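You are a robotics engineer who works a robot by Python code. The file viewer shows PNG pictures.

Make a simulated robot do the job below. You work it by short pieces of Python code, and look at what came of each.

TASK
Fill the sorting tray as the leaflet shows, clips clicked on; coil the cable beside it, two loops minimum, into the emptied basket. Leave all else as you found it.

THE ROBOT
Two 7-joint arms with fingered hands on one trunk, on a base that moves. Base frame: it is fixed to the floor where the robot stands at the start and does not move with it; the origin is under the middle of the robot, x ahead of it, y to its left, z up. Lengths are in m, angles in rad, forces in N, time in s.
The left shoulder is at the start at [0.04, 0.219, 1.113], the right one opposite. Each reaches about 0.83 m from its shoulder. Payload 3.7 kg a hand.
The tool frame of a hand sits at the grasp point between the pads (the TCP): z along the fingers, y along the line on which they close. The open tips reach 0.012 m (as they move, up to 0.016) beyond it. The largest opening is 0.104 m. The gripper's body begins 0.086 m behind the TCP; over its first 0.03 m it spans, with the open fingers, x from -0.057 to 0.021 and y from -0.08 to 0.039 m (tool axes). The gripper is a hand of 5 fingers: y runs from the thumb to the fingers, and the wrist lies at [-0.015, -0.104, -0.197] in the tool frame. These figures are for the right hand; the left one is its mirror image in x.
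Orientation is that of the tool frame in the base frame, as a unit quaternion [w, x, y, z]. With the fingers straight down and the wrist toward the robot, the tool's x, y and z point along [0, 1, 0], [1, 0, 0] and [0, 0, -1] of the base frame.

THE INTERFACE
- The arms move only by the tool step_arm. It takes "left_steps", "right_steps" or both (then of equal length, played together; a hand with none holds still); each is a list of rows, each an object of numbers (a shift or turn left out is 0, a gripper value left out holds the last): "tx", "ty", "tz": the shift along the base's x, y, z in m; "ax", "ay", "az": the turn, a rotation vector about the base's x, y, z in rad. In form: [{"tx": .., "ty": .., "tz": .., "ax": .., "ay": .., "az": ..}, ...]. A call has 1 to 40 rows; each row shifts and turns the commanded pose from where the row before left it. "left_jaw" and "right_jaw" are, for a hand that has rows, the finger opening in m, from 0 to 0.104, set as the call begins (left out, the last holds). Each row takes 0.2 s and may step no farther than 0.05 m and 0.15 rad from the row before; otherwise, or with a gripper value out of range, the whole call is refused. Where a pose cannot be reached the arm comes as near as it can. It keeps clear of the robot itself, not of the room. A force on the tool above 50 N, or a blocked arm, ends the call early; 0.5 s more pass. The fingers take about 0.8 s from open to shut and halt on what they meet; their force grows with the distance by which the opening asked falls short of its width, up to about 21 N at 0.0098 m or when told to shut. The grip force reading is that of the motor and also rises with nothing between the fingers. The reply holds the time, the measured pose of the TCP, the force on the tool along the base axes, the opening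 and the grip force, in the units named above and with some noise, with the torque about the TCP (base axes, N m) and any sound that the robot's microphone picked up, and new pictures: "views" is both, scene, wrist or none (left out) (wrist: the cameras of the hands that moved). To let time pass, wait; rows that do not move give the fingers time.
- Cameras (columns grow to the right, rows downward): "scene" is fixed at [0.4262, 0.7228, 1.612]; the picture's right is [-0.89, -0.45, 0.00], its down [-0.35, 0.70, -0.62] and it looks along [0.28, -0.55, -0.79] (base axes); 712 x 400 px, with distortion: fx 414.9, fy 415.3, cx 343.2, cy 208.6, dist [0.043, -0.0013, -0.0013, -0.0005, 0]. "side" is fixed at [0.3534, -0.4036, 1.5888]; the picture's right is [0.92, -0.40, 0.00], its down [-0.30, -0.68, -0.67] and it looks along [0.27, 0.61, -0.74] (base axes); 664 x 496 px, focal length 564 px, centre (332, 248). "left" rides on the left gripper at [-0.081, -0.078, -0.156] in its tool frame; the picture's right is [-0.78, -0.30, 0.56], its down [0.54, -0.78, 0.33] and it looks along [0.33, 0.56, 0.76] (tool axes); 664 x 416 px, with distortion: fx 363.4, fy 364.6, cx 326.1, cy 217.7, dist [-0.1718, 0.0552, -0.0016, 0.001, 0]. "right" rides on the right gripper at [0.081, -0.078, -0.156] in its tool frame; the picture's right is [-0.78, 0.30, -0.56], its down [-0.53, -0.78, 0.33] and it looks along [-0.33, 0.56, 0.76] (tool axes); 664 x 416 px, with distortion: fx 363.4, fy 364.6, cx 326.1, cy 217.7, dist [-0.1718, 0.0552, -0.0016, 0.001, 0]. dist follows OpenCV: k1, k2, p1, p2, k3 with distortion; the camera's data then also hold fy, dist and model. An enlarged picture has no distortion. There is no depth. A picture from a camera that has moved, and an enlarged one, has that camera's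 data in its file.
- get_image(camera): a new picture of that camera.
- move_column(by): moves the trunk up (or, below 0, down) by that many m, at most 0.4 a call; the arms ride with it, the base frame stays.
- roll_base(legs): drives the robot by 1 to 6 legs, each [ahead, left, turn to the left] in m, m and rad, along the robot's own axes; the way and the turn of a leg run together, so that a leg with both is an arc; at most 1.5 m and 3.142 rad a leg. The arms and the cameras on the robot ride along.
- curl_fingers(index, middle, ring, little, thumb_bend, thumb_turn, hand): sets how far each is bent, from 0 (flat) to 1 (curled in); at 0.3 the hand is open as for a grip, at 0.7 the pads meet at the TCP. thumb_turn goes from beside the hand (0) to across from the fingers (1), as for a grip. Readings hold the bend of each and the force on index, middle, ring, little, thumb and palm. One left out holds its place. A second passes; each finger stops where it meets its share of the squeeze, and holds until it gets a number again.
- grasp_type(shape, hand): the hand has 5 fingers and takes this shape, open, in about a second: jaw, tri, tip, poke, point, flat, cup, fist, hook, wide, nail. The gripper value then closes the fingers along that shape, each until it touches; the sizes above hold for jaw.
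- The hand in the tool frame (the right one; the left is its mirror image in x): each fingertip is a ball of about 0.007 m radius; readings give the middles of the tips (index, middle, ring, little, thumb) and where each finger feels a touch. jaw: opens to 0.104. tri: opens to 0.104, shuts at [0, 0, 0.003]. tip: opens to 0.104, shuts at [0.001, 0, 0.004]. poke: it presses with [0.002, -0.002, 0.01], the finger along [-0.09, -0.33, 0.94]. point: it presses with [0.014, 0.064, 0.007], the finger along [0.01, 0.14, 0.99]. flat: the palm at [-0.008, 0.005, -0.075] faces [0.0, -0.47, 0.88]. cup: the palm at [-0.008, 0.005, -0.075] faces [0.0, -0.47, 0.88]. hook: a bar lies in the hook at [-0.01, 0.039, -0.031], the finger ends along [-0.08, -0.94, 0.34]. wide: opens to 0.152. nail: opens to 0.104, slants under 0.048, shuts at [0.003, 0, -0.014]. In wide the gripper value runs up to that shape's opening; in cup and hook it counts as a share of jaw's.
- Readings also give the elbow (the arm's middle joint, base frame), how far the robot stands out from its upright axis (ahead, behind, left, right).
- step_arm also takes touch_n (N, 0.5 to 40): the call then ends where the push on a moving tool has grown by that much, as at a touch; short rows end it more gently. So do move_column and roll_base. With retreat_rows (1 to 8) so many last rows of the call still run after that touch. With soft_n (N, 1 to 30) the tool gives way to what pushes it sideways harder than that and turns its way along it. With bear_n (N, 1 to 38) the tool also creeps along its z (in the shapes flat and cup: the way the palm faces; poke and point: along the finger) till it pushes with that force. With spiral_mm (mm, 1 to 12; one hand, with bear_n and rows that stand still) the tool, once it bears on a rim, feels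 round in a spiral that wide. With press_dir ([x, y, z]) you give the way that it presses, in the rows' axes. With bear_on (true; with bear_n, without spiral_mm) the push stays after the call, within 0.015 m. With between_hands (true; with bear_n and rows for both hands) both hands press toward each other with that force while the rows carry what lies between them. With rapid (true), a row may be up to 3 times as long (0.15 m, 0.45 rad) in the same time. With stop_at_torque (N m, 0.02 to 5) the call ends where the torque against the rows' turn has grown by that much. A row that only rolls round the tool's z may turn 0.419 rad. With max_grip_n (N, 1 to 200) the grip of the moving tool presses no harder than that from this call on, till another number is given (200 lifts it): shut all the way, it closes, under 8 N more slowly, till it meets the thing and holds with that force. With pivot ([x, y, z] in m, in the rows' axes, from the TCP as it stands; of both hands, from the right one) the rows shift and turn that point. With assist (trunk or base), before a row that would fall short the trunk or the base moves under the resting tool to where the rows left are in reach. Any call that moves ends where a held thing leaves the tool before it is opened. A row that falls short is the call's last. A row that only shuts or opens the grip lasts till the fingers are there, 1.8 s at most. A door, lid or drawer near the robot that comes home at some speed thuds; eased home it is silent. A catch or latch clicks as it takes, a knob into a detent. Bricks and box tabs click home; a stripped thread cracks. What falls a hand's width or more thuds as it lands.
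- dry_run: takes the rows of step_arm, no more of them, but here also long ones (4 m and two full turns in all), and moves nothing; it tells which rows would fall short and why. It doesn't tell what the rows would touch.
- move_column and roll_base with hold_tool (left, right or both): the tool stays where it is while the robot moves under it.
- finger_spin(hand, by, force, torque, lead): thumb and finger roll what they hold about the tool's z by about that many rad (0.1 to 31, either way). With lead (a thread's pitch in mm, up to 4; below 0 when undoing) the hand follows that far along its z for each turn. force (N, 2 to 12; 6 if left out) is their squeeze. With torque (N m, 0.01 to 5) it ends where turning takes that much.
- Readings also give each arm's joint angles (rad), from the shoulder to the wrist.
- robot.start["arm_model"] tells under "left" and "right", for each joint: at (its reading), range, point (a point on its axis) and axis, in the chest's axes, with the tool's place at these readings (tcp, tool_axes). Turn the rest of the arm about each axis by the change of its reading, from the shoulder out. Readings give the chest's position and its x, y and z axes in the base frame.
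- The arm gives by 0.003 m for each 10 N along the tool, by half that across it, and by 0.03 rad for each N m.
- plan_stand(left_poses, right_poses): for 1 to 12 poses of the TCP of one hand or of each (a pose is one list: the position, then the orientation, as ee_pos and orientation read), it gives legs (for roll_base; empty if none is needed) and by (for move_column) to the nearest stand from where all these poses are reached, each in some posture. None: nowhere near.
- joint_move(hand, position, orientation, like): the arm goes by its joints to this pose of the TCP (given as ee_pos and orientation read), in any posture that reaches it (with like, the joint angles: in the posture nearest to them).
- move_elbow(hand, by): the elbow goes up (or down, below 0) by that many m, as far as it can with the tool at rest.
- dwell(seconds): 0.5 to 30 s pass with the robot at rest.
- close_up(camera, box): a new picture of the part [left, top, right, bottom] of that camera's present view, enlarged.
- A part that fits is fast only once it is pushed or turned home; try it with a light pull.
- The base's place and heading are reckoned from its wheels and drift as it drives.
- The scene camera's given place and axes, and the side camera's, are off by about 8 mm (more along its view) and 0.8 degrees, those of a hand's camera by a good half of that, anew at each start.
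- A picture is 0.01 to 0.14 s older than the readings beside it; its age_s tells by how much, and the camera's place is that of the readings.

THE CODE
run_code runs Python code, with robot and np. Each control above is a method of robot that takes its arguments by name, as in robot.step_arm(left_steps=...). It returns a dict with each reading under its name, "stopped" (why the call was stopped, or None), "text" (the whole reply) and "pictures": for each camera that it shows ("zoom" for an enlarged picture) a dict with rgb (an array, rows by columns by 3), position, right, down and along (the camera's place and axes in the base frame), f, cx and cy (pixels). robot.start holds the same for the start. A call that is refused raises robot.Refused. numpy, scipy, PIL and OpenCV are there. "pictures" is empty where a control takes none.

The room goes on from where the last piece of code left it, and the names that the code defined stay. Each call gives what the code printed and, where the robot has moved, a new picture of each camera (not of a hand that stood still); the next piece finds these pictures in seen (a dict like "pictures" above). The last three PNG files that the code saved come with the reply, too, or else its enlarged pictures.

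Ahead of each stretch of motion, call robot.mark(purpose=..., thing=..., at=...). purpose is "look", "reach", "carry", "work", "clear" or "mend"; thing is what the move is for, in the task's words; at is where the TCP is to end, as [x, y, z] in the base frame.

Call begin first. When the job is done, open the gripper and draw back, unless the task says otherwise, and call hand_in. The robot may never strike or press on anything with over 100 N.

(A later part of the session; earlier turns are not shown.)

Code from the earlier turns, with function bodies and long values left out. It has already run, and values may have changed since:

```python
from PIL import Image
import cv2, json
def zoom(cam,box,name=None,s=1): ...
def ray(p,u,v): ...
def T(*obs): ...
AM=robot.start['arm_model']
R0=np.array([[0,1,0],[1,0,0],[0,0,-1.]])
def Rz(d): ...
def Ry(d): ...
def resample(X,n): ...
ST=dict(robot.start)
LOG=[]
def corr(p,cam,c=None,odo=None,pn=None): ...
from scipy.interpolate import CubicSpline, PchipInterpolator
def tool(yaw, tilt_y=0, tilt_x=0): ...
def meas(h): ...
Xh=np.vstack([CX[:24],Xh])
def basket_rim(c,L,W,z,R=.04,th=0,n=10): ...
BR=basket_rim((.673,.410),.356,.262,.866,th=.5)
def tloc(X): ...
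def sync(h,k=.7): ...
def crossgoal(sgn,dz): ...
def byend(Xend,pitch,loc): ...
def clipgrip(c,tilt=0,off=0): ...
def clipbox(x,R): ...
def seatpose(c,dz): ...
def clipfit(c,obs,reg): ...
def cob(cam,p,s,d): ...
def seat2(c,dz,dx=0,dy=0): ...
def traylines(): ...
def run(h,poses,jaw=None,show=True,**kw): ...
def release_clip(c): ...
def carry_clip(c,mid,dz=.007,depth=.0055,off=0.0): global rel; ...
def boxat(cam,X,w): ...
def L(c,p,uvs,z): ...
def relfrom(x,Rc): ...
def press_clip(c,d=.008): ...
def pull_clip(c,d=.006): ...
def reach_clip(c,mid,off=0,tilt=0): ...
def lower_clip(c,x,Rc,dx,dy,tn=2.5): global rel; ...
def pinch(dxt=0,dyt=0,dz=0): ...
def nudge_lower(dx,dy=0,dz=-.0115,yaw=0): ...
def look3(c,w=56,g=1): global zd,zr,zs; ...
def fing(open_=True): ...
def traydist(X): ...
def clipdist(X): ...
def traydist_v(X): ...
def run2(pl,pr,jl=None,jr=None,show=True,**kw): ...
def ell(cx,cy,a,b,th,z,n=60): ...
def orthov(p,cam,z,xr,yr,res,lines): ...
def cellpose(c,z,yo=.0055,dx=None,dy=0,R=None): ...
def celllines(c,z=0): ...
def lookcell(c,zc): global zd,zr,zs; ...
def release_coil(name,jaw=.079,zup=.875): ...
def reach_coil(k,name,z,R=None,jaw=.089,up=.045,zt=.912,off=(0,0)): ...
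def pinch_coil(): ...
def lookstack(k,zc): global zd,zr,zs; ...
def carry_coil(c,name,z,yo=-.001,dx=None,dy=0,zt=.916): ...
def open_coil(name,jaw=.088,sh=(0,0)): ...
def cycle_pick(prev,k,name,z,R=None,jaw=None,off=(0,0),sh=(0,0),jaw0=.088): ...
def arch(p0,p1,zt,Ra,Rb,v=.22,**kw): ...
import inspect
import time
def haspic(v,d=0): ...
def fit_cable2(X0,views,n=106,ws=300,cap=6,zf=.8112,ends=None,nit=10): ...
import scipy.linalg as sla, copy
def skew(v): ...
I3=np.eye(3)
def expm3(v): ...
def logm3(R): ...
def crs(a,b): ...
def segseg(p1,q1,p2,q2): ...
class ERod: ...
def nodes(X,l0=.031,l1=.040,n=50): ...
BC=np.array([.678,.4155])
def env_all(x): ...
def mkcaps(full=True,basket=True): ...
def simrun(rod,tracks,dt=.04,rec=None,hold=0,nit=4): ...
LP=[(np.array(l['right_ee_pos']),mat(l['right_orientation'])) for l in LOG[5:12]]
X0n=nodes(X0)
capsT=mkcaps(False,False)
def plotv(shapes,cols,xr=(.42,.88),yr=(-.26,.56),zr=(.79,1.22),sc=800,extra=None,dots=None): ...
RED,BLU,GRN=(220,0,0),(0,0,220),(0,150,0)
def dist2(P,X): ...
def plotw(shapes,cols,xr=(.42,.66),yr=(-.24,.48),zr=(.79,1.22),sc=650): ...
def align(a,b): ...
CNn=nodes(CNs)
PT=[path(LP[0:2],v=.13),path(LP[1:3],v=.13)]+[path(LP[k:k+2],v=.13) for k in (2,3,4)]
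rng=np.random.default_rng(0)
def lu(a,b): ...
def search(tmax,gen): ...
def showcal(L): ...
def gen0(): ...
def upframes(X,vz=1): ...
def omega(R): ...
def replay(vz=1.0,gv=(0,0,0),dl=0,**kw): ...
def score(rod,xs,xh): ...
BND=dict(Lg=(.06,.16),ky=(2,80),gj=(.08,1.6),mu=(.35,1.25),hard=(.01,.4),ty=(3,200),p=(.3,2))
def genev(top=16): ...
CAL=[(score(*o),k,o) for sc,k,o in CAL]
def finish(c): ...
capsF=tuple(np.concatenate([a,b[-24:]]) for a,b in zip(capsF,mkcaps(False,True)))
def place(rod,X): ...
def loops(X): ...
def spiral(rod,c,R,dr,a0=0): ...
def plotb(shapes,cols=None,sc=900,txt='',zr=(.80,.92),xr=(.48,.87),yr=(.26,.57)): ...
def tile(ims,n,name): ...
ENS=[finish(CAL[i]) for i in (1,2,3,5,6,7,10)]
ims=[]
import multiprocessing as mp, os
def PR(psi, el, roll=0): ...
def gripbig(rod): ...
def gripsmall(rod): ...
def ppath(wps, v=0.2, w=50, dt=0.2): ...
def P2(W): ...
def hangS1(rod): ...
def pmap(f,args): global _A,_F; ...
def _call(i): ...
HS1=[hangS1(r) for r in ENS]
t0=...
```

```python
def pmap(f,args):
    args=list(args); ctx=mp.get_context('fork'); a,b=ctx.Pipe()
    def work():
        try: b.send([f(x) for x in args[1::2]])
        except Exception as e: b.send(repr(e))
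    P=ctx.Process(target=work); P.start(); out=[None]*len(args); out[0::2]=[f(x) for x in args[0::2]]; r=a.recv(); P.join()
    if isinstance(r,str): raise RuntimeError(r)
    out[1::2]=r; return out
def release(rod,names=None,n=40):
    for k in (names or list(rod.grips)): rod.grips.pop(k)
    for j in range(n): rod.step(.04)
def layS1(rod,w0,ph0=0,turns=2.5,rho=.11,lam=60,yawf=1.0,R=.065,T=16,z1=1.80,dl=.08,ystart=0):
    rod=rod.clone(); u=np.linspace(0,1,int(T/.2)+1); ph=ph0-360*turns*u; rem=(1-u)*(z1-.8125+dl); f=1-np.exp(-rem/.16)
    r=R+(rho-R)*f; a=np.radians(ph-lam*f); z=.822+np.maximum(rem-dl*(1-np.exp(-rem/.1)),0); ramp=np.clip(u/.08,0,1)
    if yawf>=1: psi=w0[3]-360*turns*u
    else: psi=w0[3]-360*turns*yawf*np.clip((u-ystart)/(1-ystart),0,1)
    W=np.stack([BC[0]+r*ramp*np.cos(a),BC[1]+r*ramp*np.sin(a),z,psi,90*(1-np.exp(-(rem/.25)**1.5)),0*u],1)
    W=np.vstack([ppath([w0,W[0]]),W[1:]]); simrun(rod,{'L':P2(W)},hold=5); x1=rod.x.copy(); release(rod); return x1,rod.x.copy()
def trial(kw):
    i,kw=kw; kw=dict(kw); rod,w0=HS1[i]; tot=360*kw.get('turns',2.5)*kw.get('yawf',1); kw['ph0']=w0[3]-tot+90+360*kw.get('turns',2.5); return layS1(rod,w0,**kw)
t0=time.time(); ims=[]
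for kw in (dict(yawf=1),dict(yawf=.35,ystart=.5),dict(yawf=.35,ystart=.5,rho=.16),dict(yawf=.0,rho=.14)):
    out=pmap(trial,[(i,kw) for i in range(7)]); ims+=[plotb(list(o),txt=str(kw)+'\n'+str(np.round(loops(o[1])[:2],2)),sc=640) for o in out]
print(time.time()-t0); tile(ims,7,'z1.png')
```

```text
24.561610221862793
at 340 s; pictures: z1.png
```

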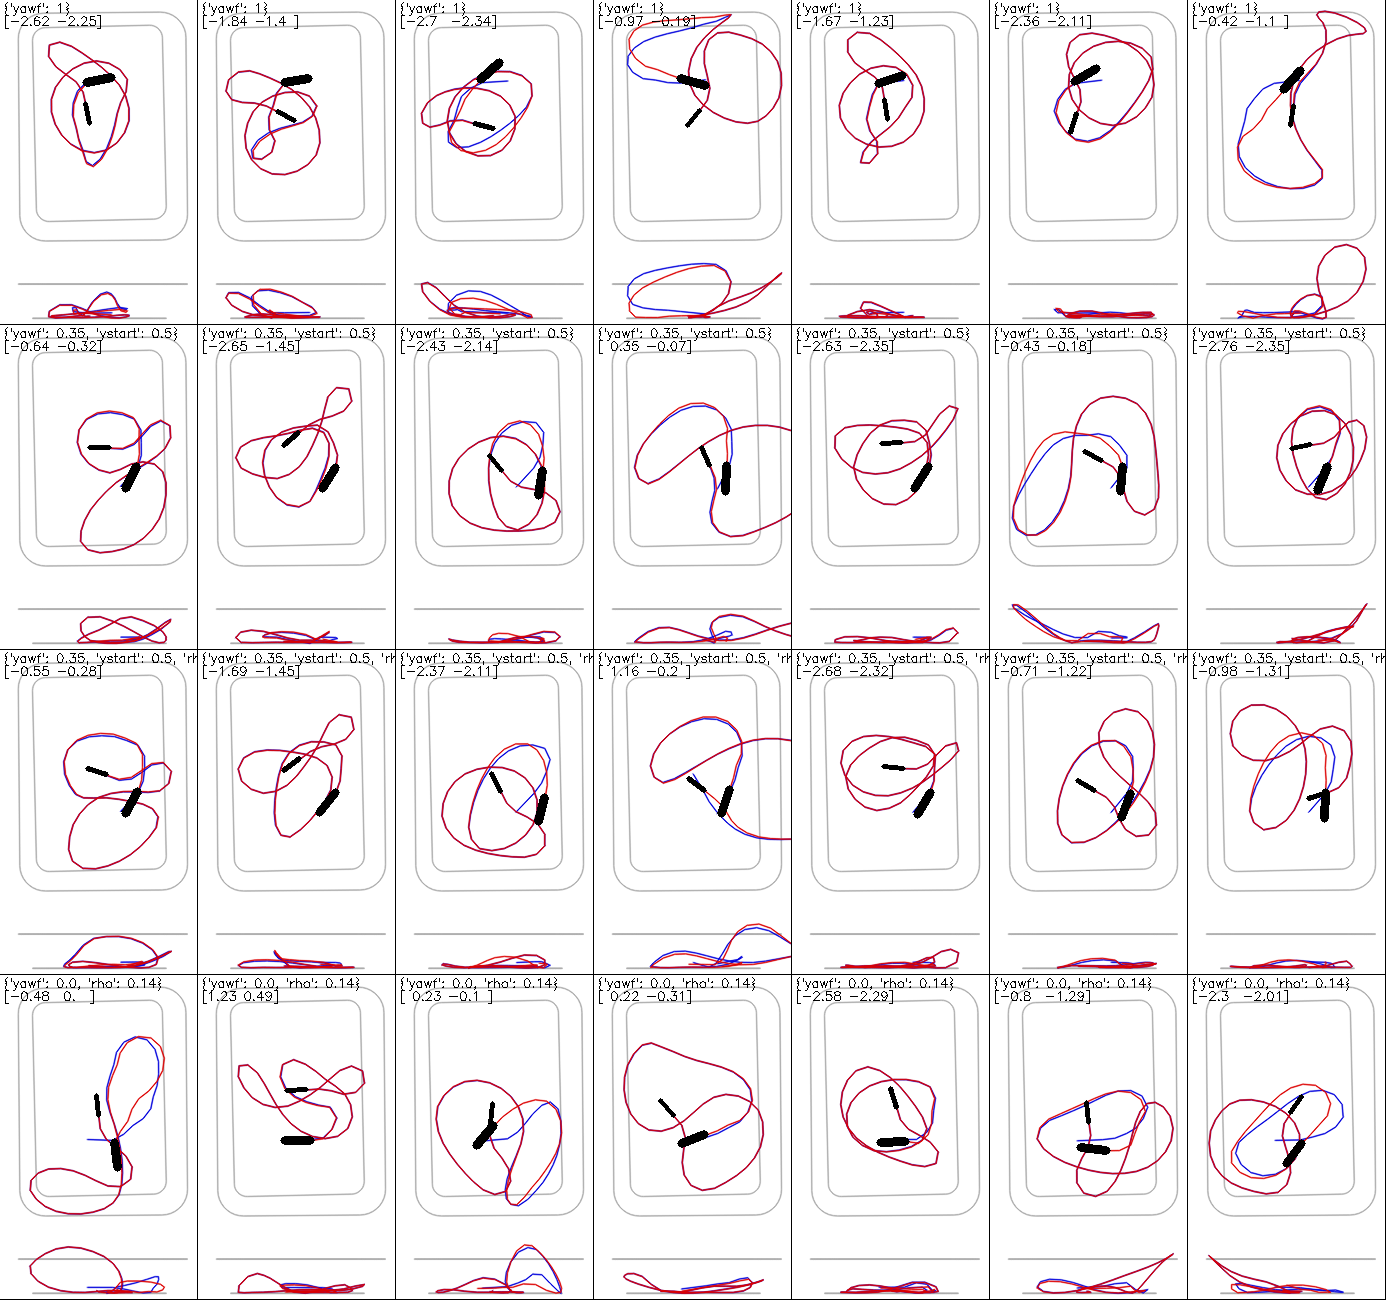

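```python
def ppath2(WL,WR,v=.2,w=45,dt=.2):
    W=np.hstack([np.array(WL,float),np.array(WR,float)]); D=np.diff(W,axis=0); nr=lambda a:np.linalg.norm(D[:,a:a+3],axis=1)
    d=np.max([nr(0)/v,nr(6)/v,nr(3)/w,nr(9)/w],0); T_=np.r_[0,np.cumsum(np.maximum(d,1e-3))]
    f=PchipInterpolator(T_,W); n=int(np.ceil((T_[-1]+.8)/dt)); t=np.linspace(0,1,n+1); a=min(.8/(T_[-1]+.8),.5)
    u=np.where(t<a,t*t/(2*a),np.where(t>1-a,1-a-(1-t)**2/(2*a),t-a/2))/(1-a); W=f(u*T_[-1]); return W[:,:6],W[:,6:]
def settle(rod,n=30):
    d=rod.damp; rod.damp=5
    for j in range(n): rod.step(.04)
    rod.damp=d
def hangU(rod,wl,wr):
    rod=rod.clone(); pl,_=gripbig(rod); pr,_=gripsmall(rod)
    WL,WR=ppath2([[*pl,92,0,0],[.475,.42,.90,92,5,0],[.48,.38,1.08,92,20,0],[.50,.38,1.28,(92+wl[3])/2,wl[4],0],wl],[[*pr,0,0,0],[.76,-.2,.93,-10,5,0],[.58,-.13,1.12,-50,20,0],[.51,.0,1.30,(-70+wr[3])/2,wr[4],0],wr])
    simrun(rod,{'L':P2(WL),'R':P2(WR)}); settle(rod); return rod
def plotU(X,col=BLU,txt=''):
    sc=560; im=np.full((int(.62*sc)+int(.36*sc),int(.72*sc),3),255,np.uint8); H1=int(.36*sc)
    for Y,c in [(BR,(170,)*3)]+[(x,col) for x in X[:-1]]+[(X[-1],RED)]:
        for uv in (np.stack([(.6-Y[:,1])*sc,(.87-Y[:,0])*sc],1),np.stack([(.6-Y[:,1])*sc,H1+(1.42-Y[:,2])*sc],1),np.stack([(.36+Y[:,0]-.5)*sc,H1+(1.42-Y[:,2])*sc],1)): cv2.polylines(im,[np.round(uv*16).astype(np.int32)],False,c,1,cv2.LINE_AA,4)
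    cv2.putText(im,txt,(3,12),0,.42,(0,0,0)); im[:,-1]=0; im[-1]=0; return im
ims=[]
for wl,wr in (([.66,.50,1.37,92,30,0],[.66,.33,1.37,-90,30,0]),([.66,.50,1.37,0,30,0],[.66,.33,1.37,0,30,0])):
    out=pmap(lambda i:hangU(ENS[i],wl,wr).x,[0,1,2,3]); ims+=[plotU([x],txt=str((wl[3],wr[3]))) for x in out]
tile(ims,4,'z1.png')
```

```text
at 340 s; pictures: z1.png
```

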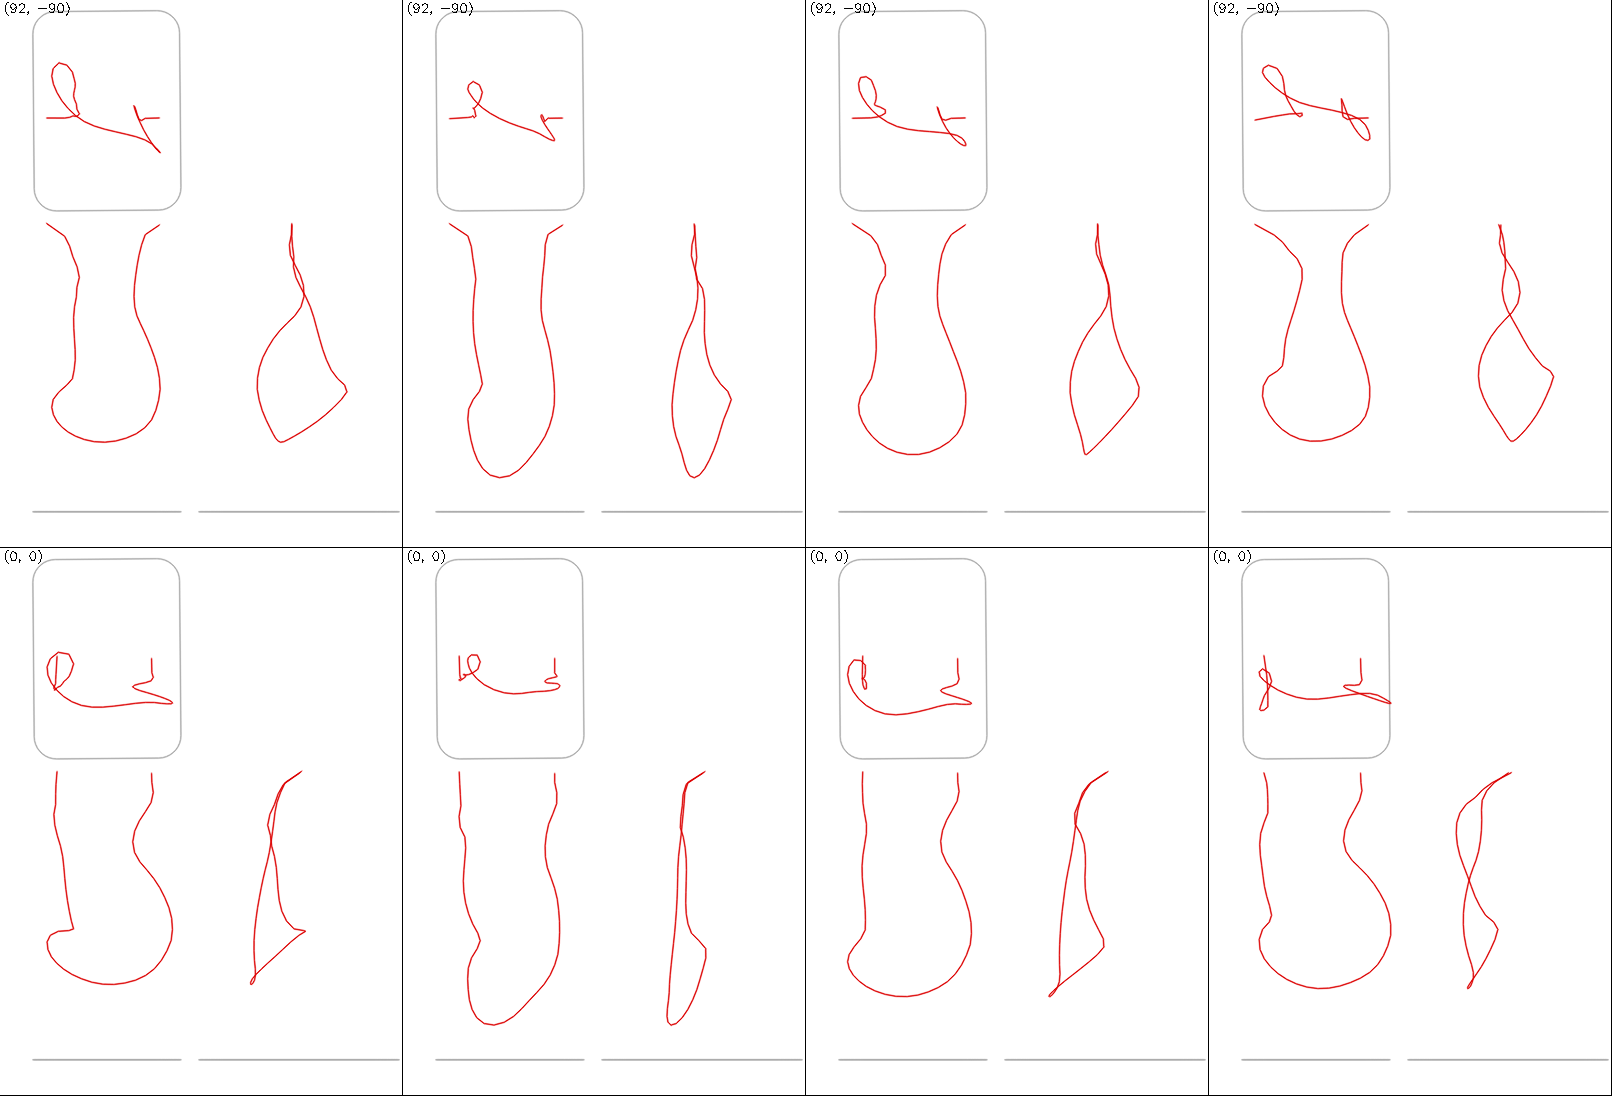

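```python
import cProfile,pstats,io
rod=hangU(ENS[0],[.66,.50,1.30,0,30,0],[.66,.33,1.30,0,30,0])
WL,WR=ppath2([[.66,.50,1.30,0,30,0],[.7,.47,1.0,-90,20,0]],[[.66,.33,1.30,0,30,0],[.7,.36,1.1,30,30,0]])
pr=cProfile.Profile(); pr.enable(); simrun(rod,{'L':P2(WL),'R':P2(WR)}); pr.disable(); s_=io.StringIO(); pstats.Stats(pr,stream=s_).sort_stats('tottime').print_stats(8); print(s_.getvalue()[:1800]); print(len(WL)*5,'steps')
print(np.__version__, os.environ.get('OMP_NUM_THREADS'),os.environ.get('OPENBLAS_NUM_THREADS'))
```

```text
70809 function calls in 0.348 seconds

   Ordered by: internal time
   List reduced from 86 to 8 due to restriction <8>

   ncalls  tottime  percall  cumtime  percall filename:lineno(function)
       75    0.138    0.002    0.337    0.004 code182:38(step)
     5202    0.023    0.000    0.023    0.000 {method 'reduce' of 'numpy.ufunc' objects}
     1155    0.022    0.000    0.040    0.000 code182:8(logm3)
      150    0.012    0.000    0.017    0.000 code182:110(env_all)
      450    0.011    0.000    0.017    0.000 code182:6(expm3)
      480    0.010    0.000    0.015    0.000 code182:36(jac)



80 steps
2.3.5 1 1
at 340 s; pictures: none, as the robot has not moved
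```

```python
AMn={h:dict(a=np.array(AM[h]['axis'])/np.linalg.norm(AM[h]['axis'],axis=1)[:,None],p=np.array(AM[h]['point']),q0=np.array(AM[h]['at']),rg=np.array(AM[h]['range']),t=np.array(AM[h]['tcp']),A=np.array(AM[h]['tool_axes']).T) for h in('left','right')}
def fk2(h,q):
    m=AMn[h]; Rs=expm3(m['a']*(q-m['q0'])[:,None]); R=I3; t=np.zeros(3); P=np.empty((7,3)); A=np.empty((7,3))
    for i in range(7): P[i]=R@m['p'][i]+t; A[i]=R@m['a'][i]; R=R@Rs[i]; t=P[i]-R@m['p'][i]
    return R@m['t']+t,R@m['A'],P,A
def ik2(h,x,R,q,chest,n=12):
    rg=AMn[h]['rg']; mid=rg.mean(1); hw=(rg[:,1]-rg[:,0])/2; q=np.array(q,float); x=np.array(x)-chest
    for it in range(n):
        xc,Rc,P,A=fk2(h,q); e=np.r_[x-xc,.3*logm3(R@Rc.T)]; J=np.vstack([crs(A,xc-P).T,.3*A.T]); u=(q-mid)/hw; W=1/(1+30*np.maximum(np.abs(u)-.85,0)*10)
        Ji=(W[:,None]*J.T)@np.linalg.inv((J*W)@J.T+2e-4*np.eye(6)); dq=Ji@e+(np.eye(7)-Ji@J)@(-.12*u**5*(it<n-3)); dq*=min(1,.3/np.abs(dq).max()); q=np.clip(q+dq,rg[:,0]+.03,rg[:,1]-.03)
    xc,Rc,P,A=fk2(h,q); return q,np.linalg.norm(np.r_[x-xc,.3*logm3(R@Rc.T)]),P+chest
CH=np.array(ST['chest position'])
def sweep(h,x,q,yaws,tx=0,ty=0,ch=CH):
    for y in yaws:
        q,e,P=ik2(h,x,tool(y,ty,tx),q,ch,25); print(h,y,np.round(q,2),round(e*1000,1),'elbow',np.round(P[3],2))
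    return q
print('flange axis in tool',R0.T@np.array(AM['left']['axis'][6]))
ql=np.array(ST['left_joint angles']); qr=np.array(ST['right_joint angles'])
q=sweep('left',[.473,.437,.815],ql,[-45,0,30,60])
sweep('left',[.65,.415,.83],ql,range(-30,-300,-30))
sweep('left',[.65,.415,.83],ql,range(-30,-300,-30),tx=-30)
sweep('right',[.829,-.207,.815],qr,[45,20,0,-30,-60,-75,-90],ty=0)
sweep('right',[.829,-.207,.815],qr,[45,20,0,-30,-60,-75,-90],ty=25)
```

```text
flange axis in tool [-0.0011 -0.6035 -0.7974]
left -45 [ 1.07  1.64 -1.53  2.39  1.24 -0.59  0.02] 0.0 elbow [0.2  0.7  1.11]
left 0 [ 0.98  1.53 -1.53  2.48  0.43 -1.11  1.37] 63.6 elbow [0.23 0.7  1.09]
left 30 [ 0.93  1.26 -1.45  2.48  0.44 -1.7   1.88] 65.1 elbow [0.3  0.68 1.04]
left 60 [ 1.66  0.91 -2.17  2.48  0.9  -1.81  2.72] 13.7 elbow [0.41 0.63 1.12]
left -30 [ 1.23  1.16 -1.43  1.93  1.18 -0.83  0.34] 0.0 elbow [0.35 0.67 1.07]
left -60 [ 1.18  1.1  -1.33  1.71  1.72 -0.92 -0.58] 0.0 elbow [0.36 0.66 1.06]
left -90 [ 1.15  0.94 -1.21  1.44  1.93 -1.29 -1.2 ] 0.0 elbow [0.39 0.63 1.04]
left -120 [ 1.24  0.76 -1.26  1.19  1.97 -1.63 -1.69] 0.0 elbow [0.44 0.59 1.04]
left -150 [ 1.54  0.6  -1.83  1.02  2.21 -1.72 -2.24] 0.0 elbow [0.48 0.55 1.1 ]
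left -180 [ 1.65  0.45 -2.08  1.    2.19 -1.79 -2.69] 0.0 elbow [0.5  0.51 1.12]
left -210 [ 1.61  0.45 -1.96  1.16  1.85 -1.89 -2.97] 7.6 elbow [0.5  0.51 1.12]
left -240 [ 1.63  0.5  -1.95  1.45  1.58 -1.87 -2.97] 89.0 elbow [0.49 0.52 1.12]
left -270 [ 1.95  0.4  -2.41  1.76  1.55 -1.45 -2.97] 158.6 elbow [0.49 0.5  1.21]
left -30 [ 0.7   1.33 -1.16  2.03  0.12 -0.2   1.14] 0.0 elbow [0.27 0.69 1.05]
left -60 [ 1.33  1.24 -1.8   1.65 -0.16  0.55  1.36] 0.0 elbow [0.32 0.68 1.08]
left -90 [ 1.27  0.97 -1.64  1.16 -0.35  1.26  1.3 ] 0.0 elbow [0.39 0.64 1.05]
left -120 [ 1.42  0.5  -2.19  0.47 -0.08  1.92  0.9 ] 0.7 elbow [0.49 0.52 1.06]
left -150 [ 1.4   0.25 -2.38  0.23 -0.22  1.98  0.54] 104.7 elbow [0.51 0.45 1.05]
left -180 [ 1.56  0.17 -2.52  0.54 -0.54  1.98  0.17] 95.6 elbow [0.52 0.43 1.09]
left -210 [ 1.48 -0.04 -2.54  0.39 -0.94  1.98 -0.32] 110.4 elbow [0.52 0.36 1.07]
left -240 [ 1.63 -0.01 -2.53  0.9  -1.25  1.98 -0.38] 13.6 elbow [0.52 0.37 1.11]
left -270 [ 1.72  0.12 -2.4   1.44 -1.67  1.9  -0.35] 0.0 elbow [0.52 0.41 1.15]
right 45 [ 1.37  0.45 -1.2   0.12  1.9  -1.19 -1.3 ] 4.1 elbow [ 0.5  -0.17  1.06]
right 20 [ 1.27  0.74 -1.28  0.81  1.59 -0.87 -0.39] 0.0 elbow [ 0.44 -0.25  1.04]
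right 0 [ 1.27  0.78 -1.35  1.    1.22 -0.84  0.28] 0.0 elbow [ 0.44 -0.26  1.05]
right -30 [ 1.28  0.71 -1.36  1.06  0.83 -1.09  1.02] 0.0 elbow [ 0.45 -0.25  1.04]
right -60 [ 1.3   0.53 -1.35  0.87  0.7  -1.38  1.46] 0.0 elbow [ 0.48 -0.2   1.04]
right -75 [ 1.33  0.39 -1.33  0.63  0.67 -1.47  1.6 ] 0.0 elbow [ 0.5  -0.16  1.04]
right -90 [ 1.39  0.15 -1.28  0.15  0.64 -1.45  1.65] 5.1 elbow [ 0.52 -0.08  1.06]
right 45 [ 1.35  0.5  -1.25  0.13  2.08 -1.39 -1.12] 68.1 elbow [ 0.49 -0.19  1.06]
right 20 [ 1.31  0.51 -1.01  0.13  1.88 -1.2  -0.81] 20.6 elbow [ 0.48 -0.19  1.05]
right 0 [ 1.14  0.72 -0.98  0.67  1.69 -0.92 -0.19] 0.0 elbow [ 0.44 -0.25  1.02]
right -30 [ 1.1   0.88 -1.18  1.16  1.05 -0.74  1.02] 0.0 elbow [ 0.4  -0.29  1.02]
right -60 [ 1.06  0.79 -1.12  1.27  0.55 -1.13  1.77] 0.0 elbow [ 0.42 -0.26  1.  ]
right -75 [ 1.05  0.68 -1.06  1.22  0.41 -1.35  1.97] 0.0 elbow [ 0.44 -0.24  0.99]
right -90 [ 1.06  0.55 -0.99  1.09  0.29 -1.53  2.12] 0.0 elbow [ 0.46 -0.2   0.98]
at 340 s; pictures: none, as the robot has not moved
```

```python
from scipy.interpolate import CubicSpline, Akima1DInterpolator
CC=np.array([.645,.415])
def pol2W(K,c=None):
    c=CC if c is None else c; K=np.atleast_2d(K); a=np.radians(K[:,0]); return np.stack([c[0]+K[:,1]*np.cos(a),c[1]+K[:,1]*np.sin(a),K[:,2],K[:,3],K[:,4],K[:,5] if K.shape[1]>5 else 0*a],1)
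def ease(n,a=.15):
    t=np.linspace(0,1,n+1); return np.where(t<a,t*t/(2*a),np.where(t>1-a,1-a-(1-t)**2/(2*a),t-a/2))/(1-a)
def spl(K,n,a=.12): K=np.array(K,float); return PchipInterpolator(np.linspace(0,1,len(K)),K)(ease(n,a))
D0=dict(R=np.array([[-113,.076,1.21,0,25],[-30,.08,1.11,55,25],[55,.08,1.01,135,20],[135,.07,.905,220,12],[205,.06,.822,295,0]]),
        L1=np.array([[110,.085,1.38,60,30],[50,.14,1.29,40,30],[48,.21,1.26,40,30]]),
        L2=np.array([[-40,.11,1.20,10,30],[-130,.085,1.11,-20,25],[-220,.08,1.01,-50,20],[-305,.075,.91,-85,12],[-383,.065,.826,-113,0]]))
def tracks(D,n1=32,n2=40):
    WR=pol2W(spl(D['R'],n1)); WL1=pol2W(spl(D['L1'],n1)); WL2=pol2W(spl(np.vstack([D['L1'][-1:],D['L2']]),n2)); return WL1,WR,WL2
HU=[hangU(r,[.62,.50,1.40,60,30,0],[.62,.34,1.25,0,25,0]) for r in ENS]; HUw=([.62,.50,1.40,60,30,0],[.62,.34,1.25,0,25,0])
def layS3(rod,D,dt=.04,rec=None,nit=4):
    rod=rod.clone(); WL1,WR,WL2=tracks(D); a,b=ppath2([HUw[0],WL1[0]],[HUw[1],WR[0]]); out=[]
    simrun(rod,{'L':P2(a),'R':P2(b)},dt=dt,nit=nit); out+=simrun(rod,{'L':P2(WL1),'R':P2(WR)},dt=dt,rec=rec,nit=nit); rod.grips.pop('R')
    for j in range(int(.8/dt)): rod.step(dt,nit=nit)
    out+=[rod.x.copy()]+simrun(rod,{'L':P2(WL2)},dt=dt,rec=rec,nit=nit); rod.grips.pop('L')
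    for j in range(int(1.2/dt)): rod.step(dt,nit=nit)
    return out+[rod.x.copy()]
def plots(X,txt='',sc=520):
    im=plotv([X],[RED],xr=(.48,.87),yr=(.22,.64),zr=(.80,1.2),sc=sc,extra=[BR,ell(*CC,.063,.063,0,.8125)])
    for P,w in ((X[:2],3),(X[-2:],6)): cv2.line(im,*[(int((.64-p[1])*sc),int((.87-p[0])*sc)) for p in P],(0,0,0),w)
    cv2.putText(im,txt,(3,12),0,.42,(0,0,0)); return im
o=pmap(lambda i:layS3(HU[i],D0,rec=8),[0,2,3])
print(len(o[0])); tile([plots(x,str(np.round(loops(x)[:2],2)),sc=380) for oo in o for x in [oo[k] for k in (0,1,2,3,5,6,7,8,9,12)]],10,'z1.png')
```

```text
13
at 340 s; pictures: z1.png
```

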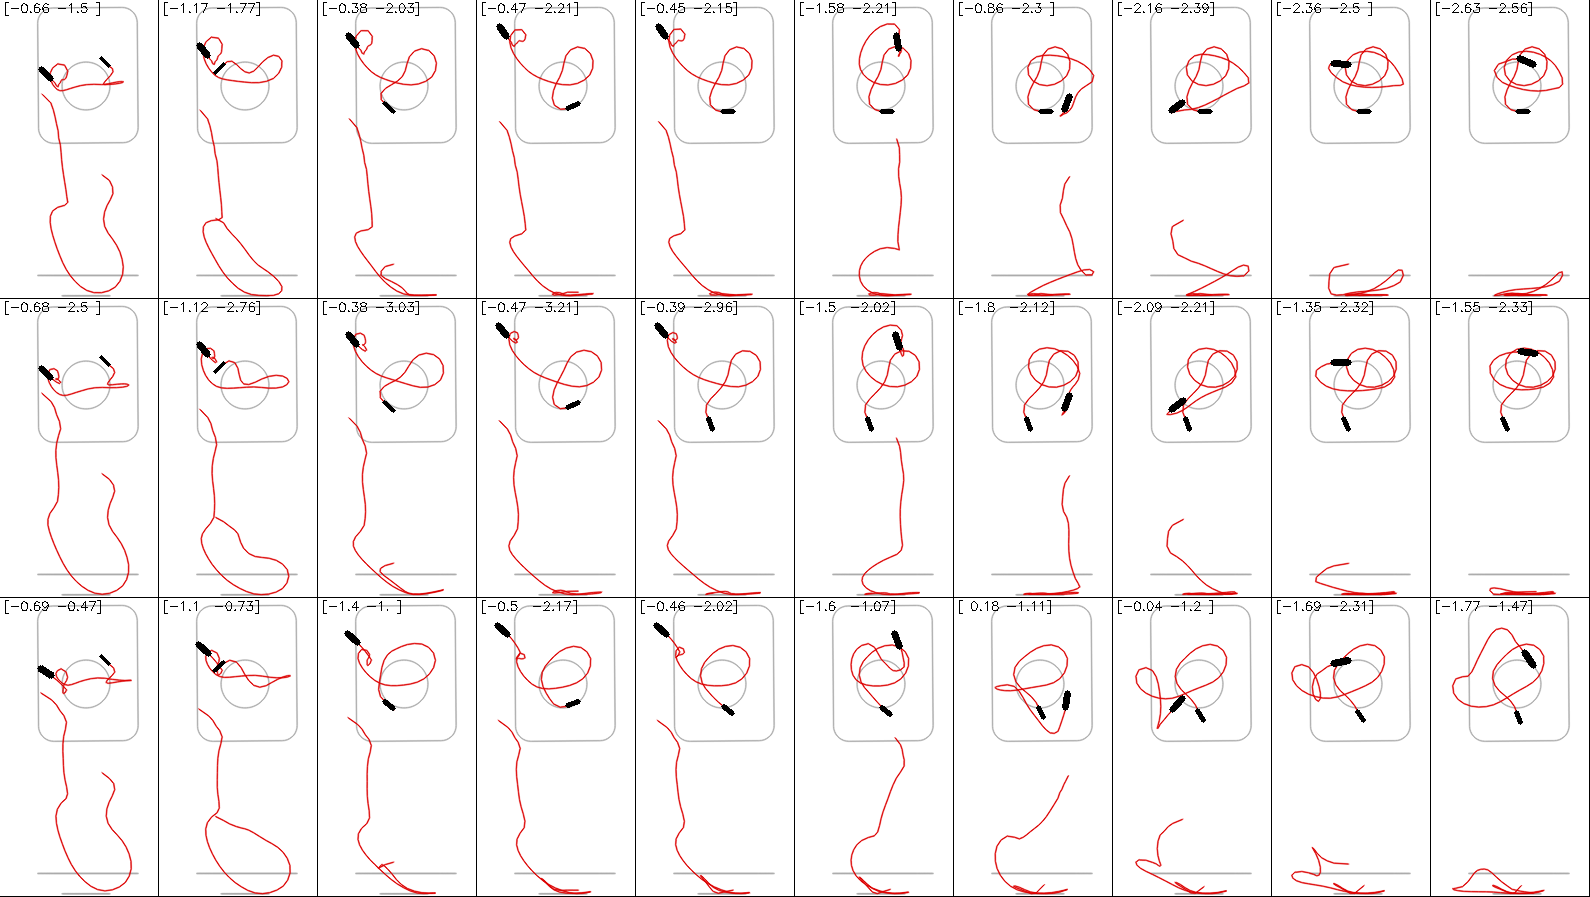

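```python
print(ST['left_bend'],ST['left_fingertips']); print(ST['right_bend'],ST['right_fingertips'],ST['right_finger_gap'])
for l in LOG[::6]: print(l['left_shape'],l['left_finger_gap'],np.round(l['left_bend'],2),np.round(l['left_fingertips'][0],4),np.round(l['left_fingertips'][4],4),'|',l['right_shape'],l['right_finger_gap'],np.round(l['right_bend'],2),np.round(l['right_fingertips'][0],4),np.round(l['right_fingertips'][4],4))
pr_=meas('right')[0]; fS=zoom('scene',boxat('scene',pr_+[0,0,.05],120),'z1.png',1.6); fR=zoom('right',[260,120,520,283],'z2.png',1.6)
fD=zoom('side',boxat('side',meas('left')[0]+[0,0,.05],120),'z3.png',1.6)
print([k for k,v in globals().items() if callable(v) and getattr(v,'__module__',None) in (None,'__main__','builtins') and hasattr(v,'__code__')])
```

```text
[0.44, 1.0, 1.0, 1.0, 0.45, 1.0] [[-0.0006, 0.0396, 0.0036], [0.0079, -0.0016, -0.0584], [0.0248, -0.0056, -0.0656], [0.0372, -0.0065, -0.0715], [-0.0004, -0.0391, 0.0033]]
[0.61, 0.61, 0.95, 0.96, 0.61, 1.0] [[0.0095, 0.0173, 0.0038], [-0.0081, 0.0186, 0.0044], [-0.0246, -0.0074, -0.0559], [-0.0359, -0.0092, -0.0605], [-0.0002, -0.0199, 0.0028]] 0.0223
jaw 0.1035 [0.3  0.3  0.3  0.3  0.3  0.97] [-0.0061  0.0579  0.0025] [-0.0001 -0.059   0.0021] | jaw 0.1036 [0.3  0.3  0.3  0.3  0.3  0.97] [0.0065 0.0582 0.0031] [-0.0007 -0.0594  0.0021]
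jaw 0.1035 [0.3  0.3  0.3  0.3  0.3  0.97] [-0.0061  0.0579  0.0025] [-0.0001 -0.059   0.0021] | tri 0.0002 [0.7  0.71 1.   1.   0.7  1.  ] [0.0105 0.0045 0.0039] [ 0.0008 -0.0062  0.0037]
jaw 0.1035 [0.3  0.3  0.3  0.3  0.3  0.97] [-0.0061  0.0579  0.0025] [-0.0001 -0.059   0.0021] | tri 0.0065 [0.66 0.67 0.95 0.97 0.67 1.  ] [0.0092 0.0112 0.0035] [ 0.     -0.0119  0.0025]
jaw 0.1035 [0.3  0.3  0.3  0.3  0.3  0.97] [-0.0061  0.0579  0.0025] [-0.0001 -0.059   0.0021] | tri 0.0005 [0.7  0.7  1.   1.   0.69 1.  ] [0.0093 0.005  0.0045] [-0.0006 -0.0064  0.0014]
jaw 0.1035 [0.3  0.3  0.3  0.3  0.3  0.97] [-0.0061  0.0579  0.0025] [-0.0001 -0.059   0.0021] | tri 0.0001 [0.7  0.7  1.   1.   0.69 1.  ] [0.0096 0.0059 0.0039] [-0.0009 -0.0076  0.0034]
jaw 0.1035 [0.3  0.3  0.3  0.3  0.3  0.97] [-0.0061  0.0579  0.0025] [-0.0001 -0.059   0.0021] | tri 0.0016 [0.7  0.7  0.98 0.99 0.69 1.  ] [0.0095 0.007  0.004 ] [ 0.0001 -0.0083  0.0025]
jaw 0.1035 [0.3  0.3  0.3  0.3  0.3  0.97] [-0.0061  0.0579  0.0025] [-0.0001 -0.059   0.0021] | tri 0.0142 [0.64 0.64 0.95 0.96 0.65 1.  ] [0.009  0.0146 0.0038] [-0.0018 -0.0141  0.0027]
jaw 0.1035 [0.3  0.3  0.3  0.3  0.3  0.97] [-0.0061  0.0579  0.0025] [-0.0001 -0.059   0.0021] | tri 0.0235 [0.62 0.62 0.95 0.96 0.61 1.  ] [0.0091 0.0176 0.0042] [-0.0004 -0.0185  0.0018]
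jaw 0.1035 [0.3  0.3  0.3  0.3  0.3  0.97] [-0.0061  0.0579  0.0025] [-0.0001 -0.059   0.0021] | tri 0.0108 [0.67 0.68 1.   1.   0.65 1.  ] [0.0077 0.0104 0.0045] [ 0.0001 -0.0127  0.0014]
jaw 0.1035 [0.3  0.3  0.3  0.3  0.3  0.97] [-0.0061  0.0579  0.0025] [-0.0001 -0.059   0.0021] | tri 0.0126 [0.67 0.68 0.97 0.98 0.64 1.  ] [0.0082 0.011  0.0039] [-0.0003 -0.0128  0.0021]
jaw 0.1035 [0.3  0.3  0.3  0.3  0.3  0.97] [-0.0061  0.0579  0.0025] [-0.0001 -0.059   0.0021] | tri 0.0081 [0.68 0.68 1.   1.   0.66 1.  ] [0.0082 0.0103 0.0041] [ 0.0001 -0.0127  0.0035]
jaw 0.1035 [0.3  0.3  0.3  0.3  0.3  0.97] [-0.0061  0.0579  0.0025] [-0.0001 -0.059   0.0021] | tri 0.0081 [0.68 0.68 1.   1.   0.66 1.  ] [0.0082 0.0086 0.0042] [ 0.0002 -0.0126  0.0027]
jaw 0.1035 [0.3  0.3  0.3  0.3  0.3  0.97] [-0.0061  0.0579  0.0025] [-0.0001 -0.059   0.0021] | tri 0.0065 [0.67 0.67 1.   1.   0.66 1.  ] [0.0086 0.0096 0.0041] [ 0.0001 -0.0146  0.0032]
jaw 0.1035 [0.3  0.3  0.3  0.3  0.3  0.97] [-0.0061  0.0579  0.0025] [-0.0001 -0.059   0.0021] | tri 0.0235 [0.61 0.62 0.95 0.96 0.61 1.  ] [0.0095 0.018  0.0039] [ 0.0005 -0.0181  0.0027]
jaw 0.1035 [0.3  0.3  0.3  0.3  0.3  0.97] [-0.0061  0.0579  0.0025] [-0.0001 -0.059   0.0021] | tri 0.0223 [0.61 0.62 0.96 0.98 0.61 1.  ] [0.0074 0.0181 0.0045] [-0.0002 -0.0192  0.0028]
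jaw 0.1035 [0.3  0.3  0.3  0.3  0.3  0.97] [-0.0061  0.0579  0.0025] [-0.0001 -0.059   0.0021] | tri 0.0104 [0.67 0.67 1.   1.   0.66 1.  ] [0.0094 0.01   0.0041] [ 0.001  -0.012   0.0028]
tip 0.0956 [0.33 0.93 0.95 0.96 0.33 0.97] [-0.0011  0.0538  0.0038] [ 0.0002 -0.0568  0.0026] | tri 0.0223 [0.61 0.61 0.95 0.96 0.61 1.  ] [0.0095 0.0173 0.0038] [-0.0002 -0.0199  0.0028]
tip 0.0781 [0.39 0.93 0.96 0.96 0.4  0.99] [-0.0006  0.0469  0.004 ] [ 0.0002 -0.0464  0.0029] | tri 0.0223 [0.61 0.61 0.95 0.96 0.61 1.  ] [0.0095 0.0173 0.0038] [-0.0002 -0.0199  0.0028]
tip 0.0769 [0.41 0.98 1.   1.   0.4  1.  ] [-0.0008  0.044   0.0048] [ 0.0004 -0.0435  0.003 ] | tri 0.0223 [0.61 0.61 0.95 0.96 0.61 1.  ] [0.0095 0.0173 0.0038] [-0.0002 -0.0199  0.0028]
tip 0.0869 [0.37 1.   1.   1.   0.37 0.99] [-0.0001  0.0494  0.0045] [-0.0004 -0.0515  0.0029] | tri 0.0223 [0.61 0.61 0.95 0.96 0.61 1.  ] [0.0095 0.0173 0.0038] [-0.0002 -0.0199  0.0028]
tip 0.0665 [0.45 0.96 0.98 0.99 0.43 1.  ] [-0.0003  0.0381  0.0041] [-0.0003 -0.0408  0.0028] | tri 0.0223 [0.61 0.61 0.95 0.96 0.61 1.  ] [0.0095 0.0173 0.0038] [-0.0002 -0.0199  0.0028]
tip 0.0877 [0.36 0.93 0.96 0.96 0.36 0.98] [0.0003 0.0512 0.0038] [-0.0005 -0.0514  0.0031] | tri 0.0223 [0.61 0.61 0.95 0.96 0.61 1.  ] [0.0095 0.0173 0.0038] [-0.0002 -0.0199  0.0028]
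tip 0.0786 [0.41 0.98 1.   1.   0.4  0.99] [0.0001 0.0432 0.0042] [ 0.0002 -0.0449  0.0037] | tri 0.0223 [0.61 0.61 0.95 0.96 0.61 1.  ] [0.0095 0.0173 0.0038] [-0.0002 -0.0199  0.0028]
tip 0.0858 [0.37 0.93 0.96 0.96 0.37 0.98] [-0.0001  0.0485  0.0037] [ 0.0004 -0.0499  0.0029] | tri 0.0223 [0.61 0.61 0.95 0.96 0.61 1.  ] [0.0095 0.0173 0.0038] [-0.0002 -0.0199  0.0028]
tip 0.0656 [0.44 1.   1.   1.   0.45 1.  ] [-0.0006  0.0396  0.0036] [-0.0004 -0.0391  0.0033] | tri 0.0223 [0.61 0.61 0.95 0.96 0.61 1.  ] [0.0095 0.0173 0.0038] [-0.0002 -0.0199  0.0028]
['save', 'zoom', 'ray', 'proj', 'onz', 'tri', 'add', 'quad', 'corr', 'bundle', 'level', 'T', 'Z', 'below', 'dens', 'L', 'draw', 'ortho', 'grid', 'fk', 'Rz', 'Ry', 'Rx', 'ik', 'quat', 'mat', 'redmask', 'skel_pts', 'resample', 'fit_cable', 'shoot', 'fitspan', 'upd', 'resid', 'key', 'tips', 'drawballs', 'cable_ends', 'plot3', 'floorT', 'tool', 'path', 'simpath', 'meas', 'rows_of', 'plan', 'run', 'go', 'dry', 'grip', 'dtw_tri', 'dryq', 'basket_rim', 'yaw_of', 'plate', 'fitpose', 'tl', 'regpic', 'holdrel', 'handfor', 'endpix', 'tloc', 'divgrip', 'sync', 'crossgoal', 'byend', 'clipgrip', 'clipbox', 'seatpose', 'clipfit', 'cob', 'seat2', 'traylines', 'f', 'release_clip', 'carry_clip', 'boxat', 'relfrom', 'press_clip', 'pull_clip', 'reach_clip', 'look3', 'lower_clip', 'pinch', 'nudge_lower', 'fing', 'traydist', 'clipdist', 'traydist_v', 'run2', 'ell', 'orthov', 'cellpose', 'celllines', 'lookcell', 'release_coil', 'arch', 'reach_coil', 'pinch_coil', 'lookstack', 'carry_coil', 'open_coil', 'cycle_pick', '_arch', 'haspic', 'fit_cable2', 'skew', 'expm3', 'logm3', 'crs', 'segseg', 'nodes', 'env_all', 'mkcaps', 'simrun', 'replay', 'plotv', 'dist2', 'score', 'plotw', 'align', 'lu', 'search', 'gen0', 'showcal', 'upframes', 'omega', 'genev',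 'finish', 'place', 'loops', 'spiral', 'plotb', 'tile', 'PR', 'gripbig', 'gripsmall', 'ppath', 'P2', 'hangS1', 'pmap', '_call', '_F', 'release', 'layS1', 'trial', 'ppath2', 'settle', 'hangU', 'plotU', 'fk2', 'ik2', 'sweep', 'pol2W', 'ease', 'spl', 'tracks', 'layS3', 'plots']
at 340 s; pictures: z1.png, z2.png, z3.png
```

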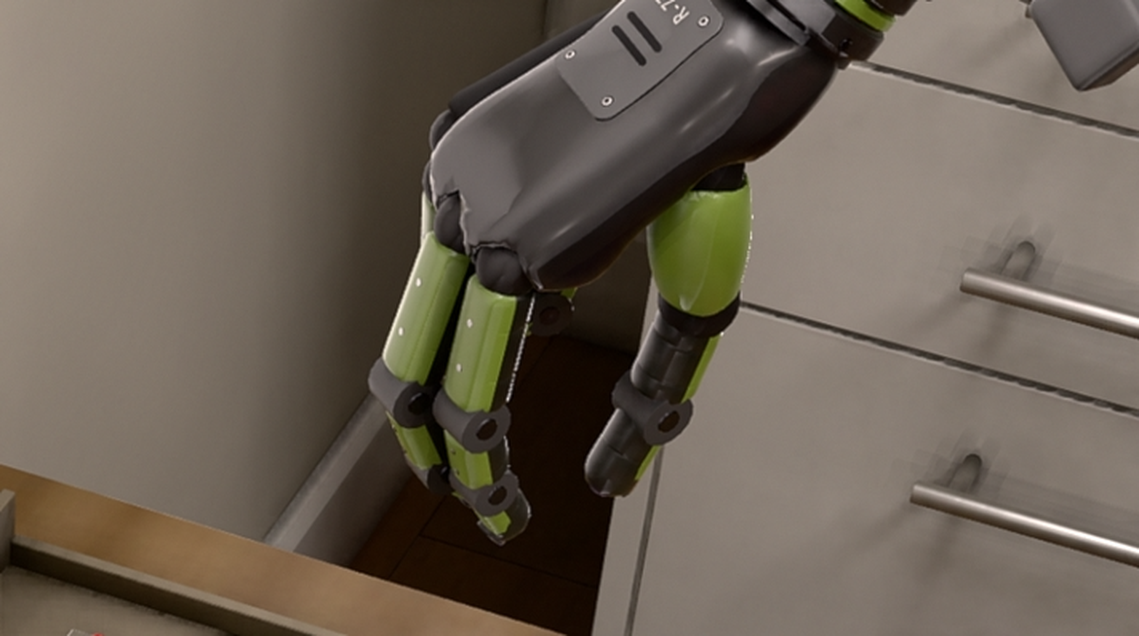

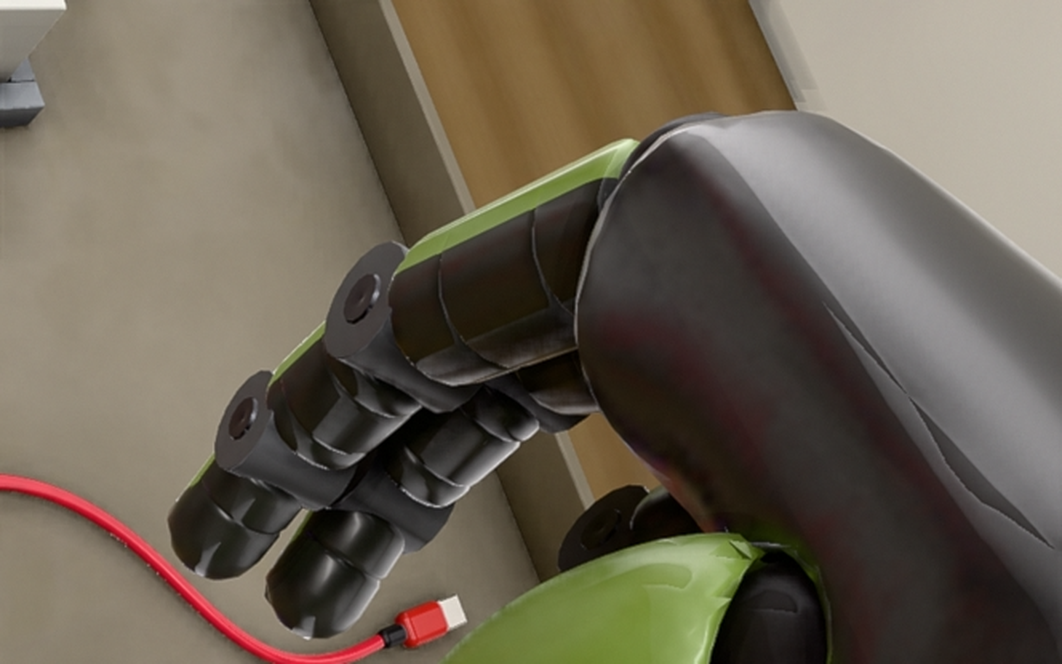

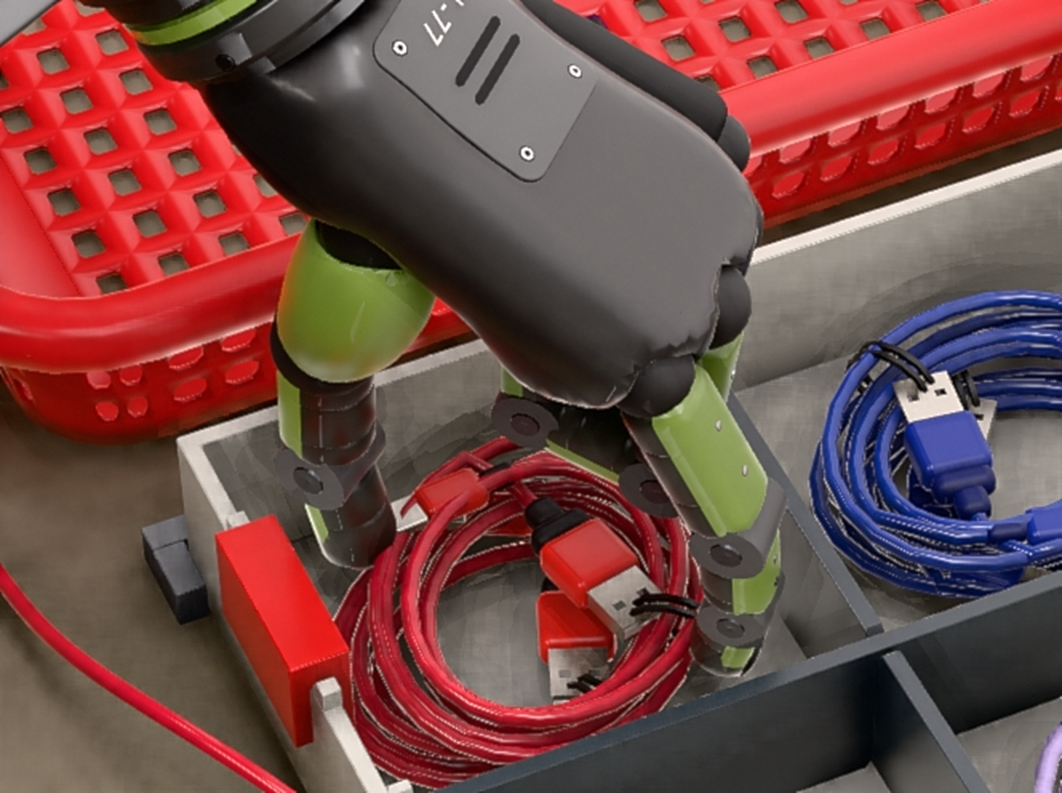

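```python
def intool(h,X): p,R=meas(h); return R.T@(X-p)
for n,a,b in (('PIP',(486,428),(362,297)),('DIP',(500,496),(243,417))):
    X,e=T(('scene',fS,1.6,*a),('right',fR,1.6,*b)); print('R',n,np.round(intool('right',X),4),np.round(e,4))
fL=zoom('left',[170,120,430,283],'z1.png',1.6)
def onplane(h,p,cam,u,v,x):
    o,d=ray(corr(p,cam),u/1.6,v/1.6); P,R=meas(h); o=R.T@(o-P); d=R.T@d; return o+d*(x-o[0])/d[0]
for n,uv,x in (('PIP',(727,556),-.012),('DIP',(729,628),-.0095),('MCP',(665,385),-.008),('thIP',(307,482),-.010),('midPIP',(648,490),.002),('midDIP',(524,424),.002)): print('L',n,np.round(onplane('left',fD,'side',*uv,x),4))
print('R thumb IP',np.round(onplane('right',fS,'scene',666/1,424,.010),4),'MCP',np.round(onplane('right',fS,'scene',503,268,.010),4))
```

```text
R PIP [ 0.0196  0.0327 -0.0353] [0.0004 0.0004]
R DIP [ 0.0184  0.0253 -0.011 ] [0.0002 0.0002]
L PIP [-0.012   0.0449 -0.0348]
L DIP [-0.0095  0.0445 -0.0109]
L MCP [-0.008   0.0306 -0.0731]
L thIP [-0.01   -0.0456 -0.019 ]
L midPIP [ 0.002   0.0231 -0.031 ]
L midDIP [ 0.002 -0.003 -0.04 ]
R thumb IP [ 0.01   -0.0285 -0.0175] MCP [ 0.01    0.0294 -0.079 ]
at 340 s; pictures: z1.png
```

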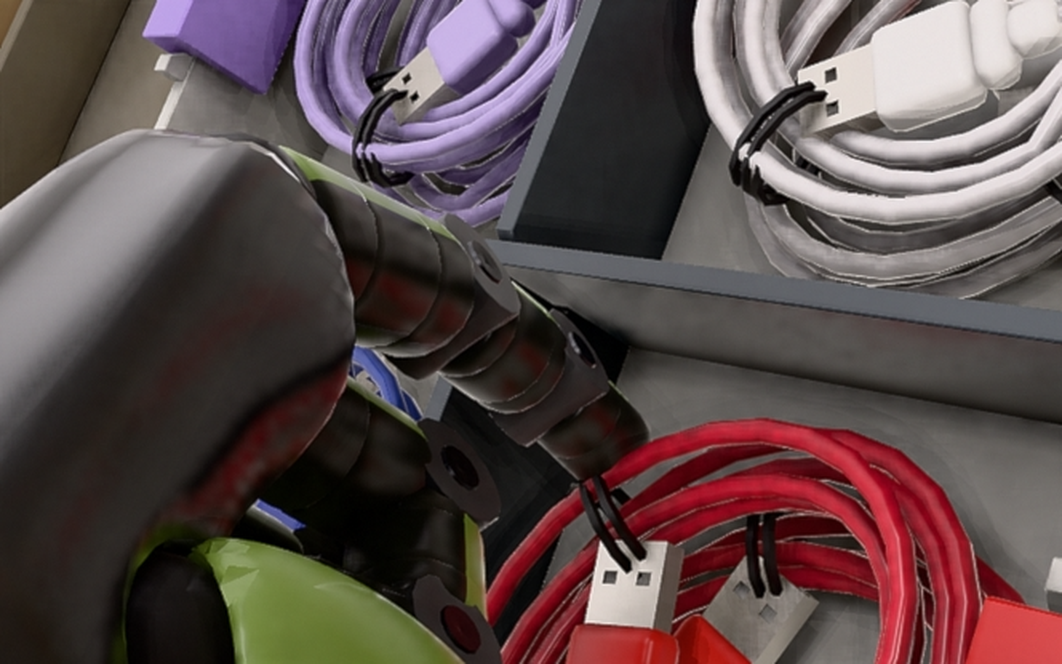

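```python
import pickle
src=[]; dat={}
for k,v in list(globals().items()):
    if k.startswith('__') or k in('robot','seen'): continue
    if inspect.isfunction(v):
        try: src.append(inspect.getsource(v))
        except Exception: pass
    elif isinstance(v,(np.ndarray,float,int,list,tuple,dict)) and k not in('LOG','OBS','CAL','res') and not haspic(v):
        try: b=pickle.dumps(v); dat[k]=v if len(b)<2e5 else None
        except Exception: pass
open('helpers_backup.py','w').write('\n'.join(src)); pickle.dump(dat,open('data_backup.pkl','wb'))
gB=zoom('side',boxat('side',[.475,.43,.815],70),'z1.png',1.6)
gS=zoom('right',[320,235,430,304],'z2.png',1.6)
gS2=zoom('scene',boxat('scene',[.83,-.215,.815],60),'z3.png',1.6)
```

```text
at 340 s; pictures: z1.png, z2.png, z3.png
```

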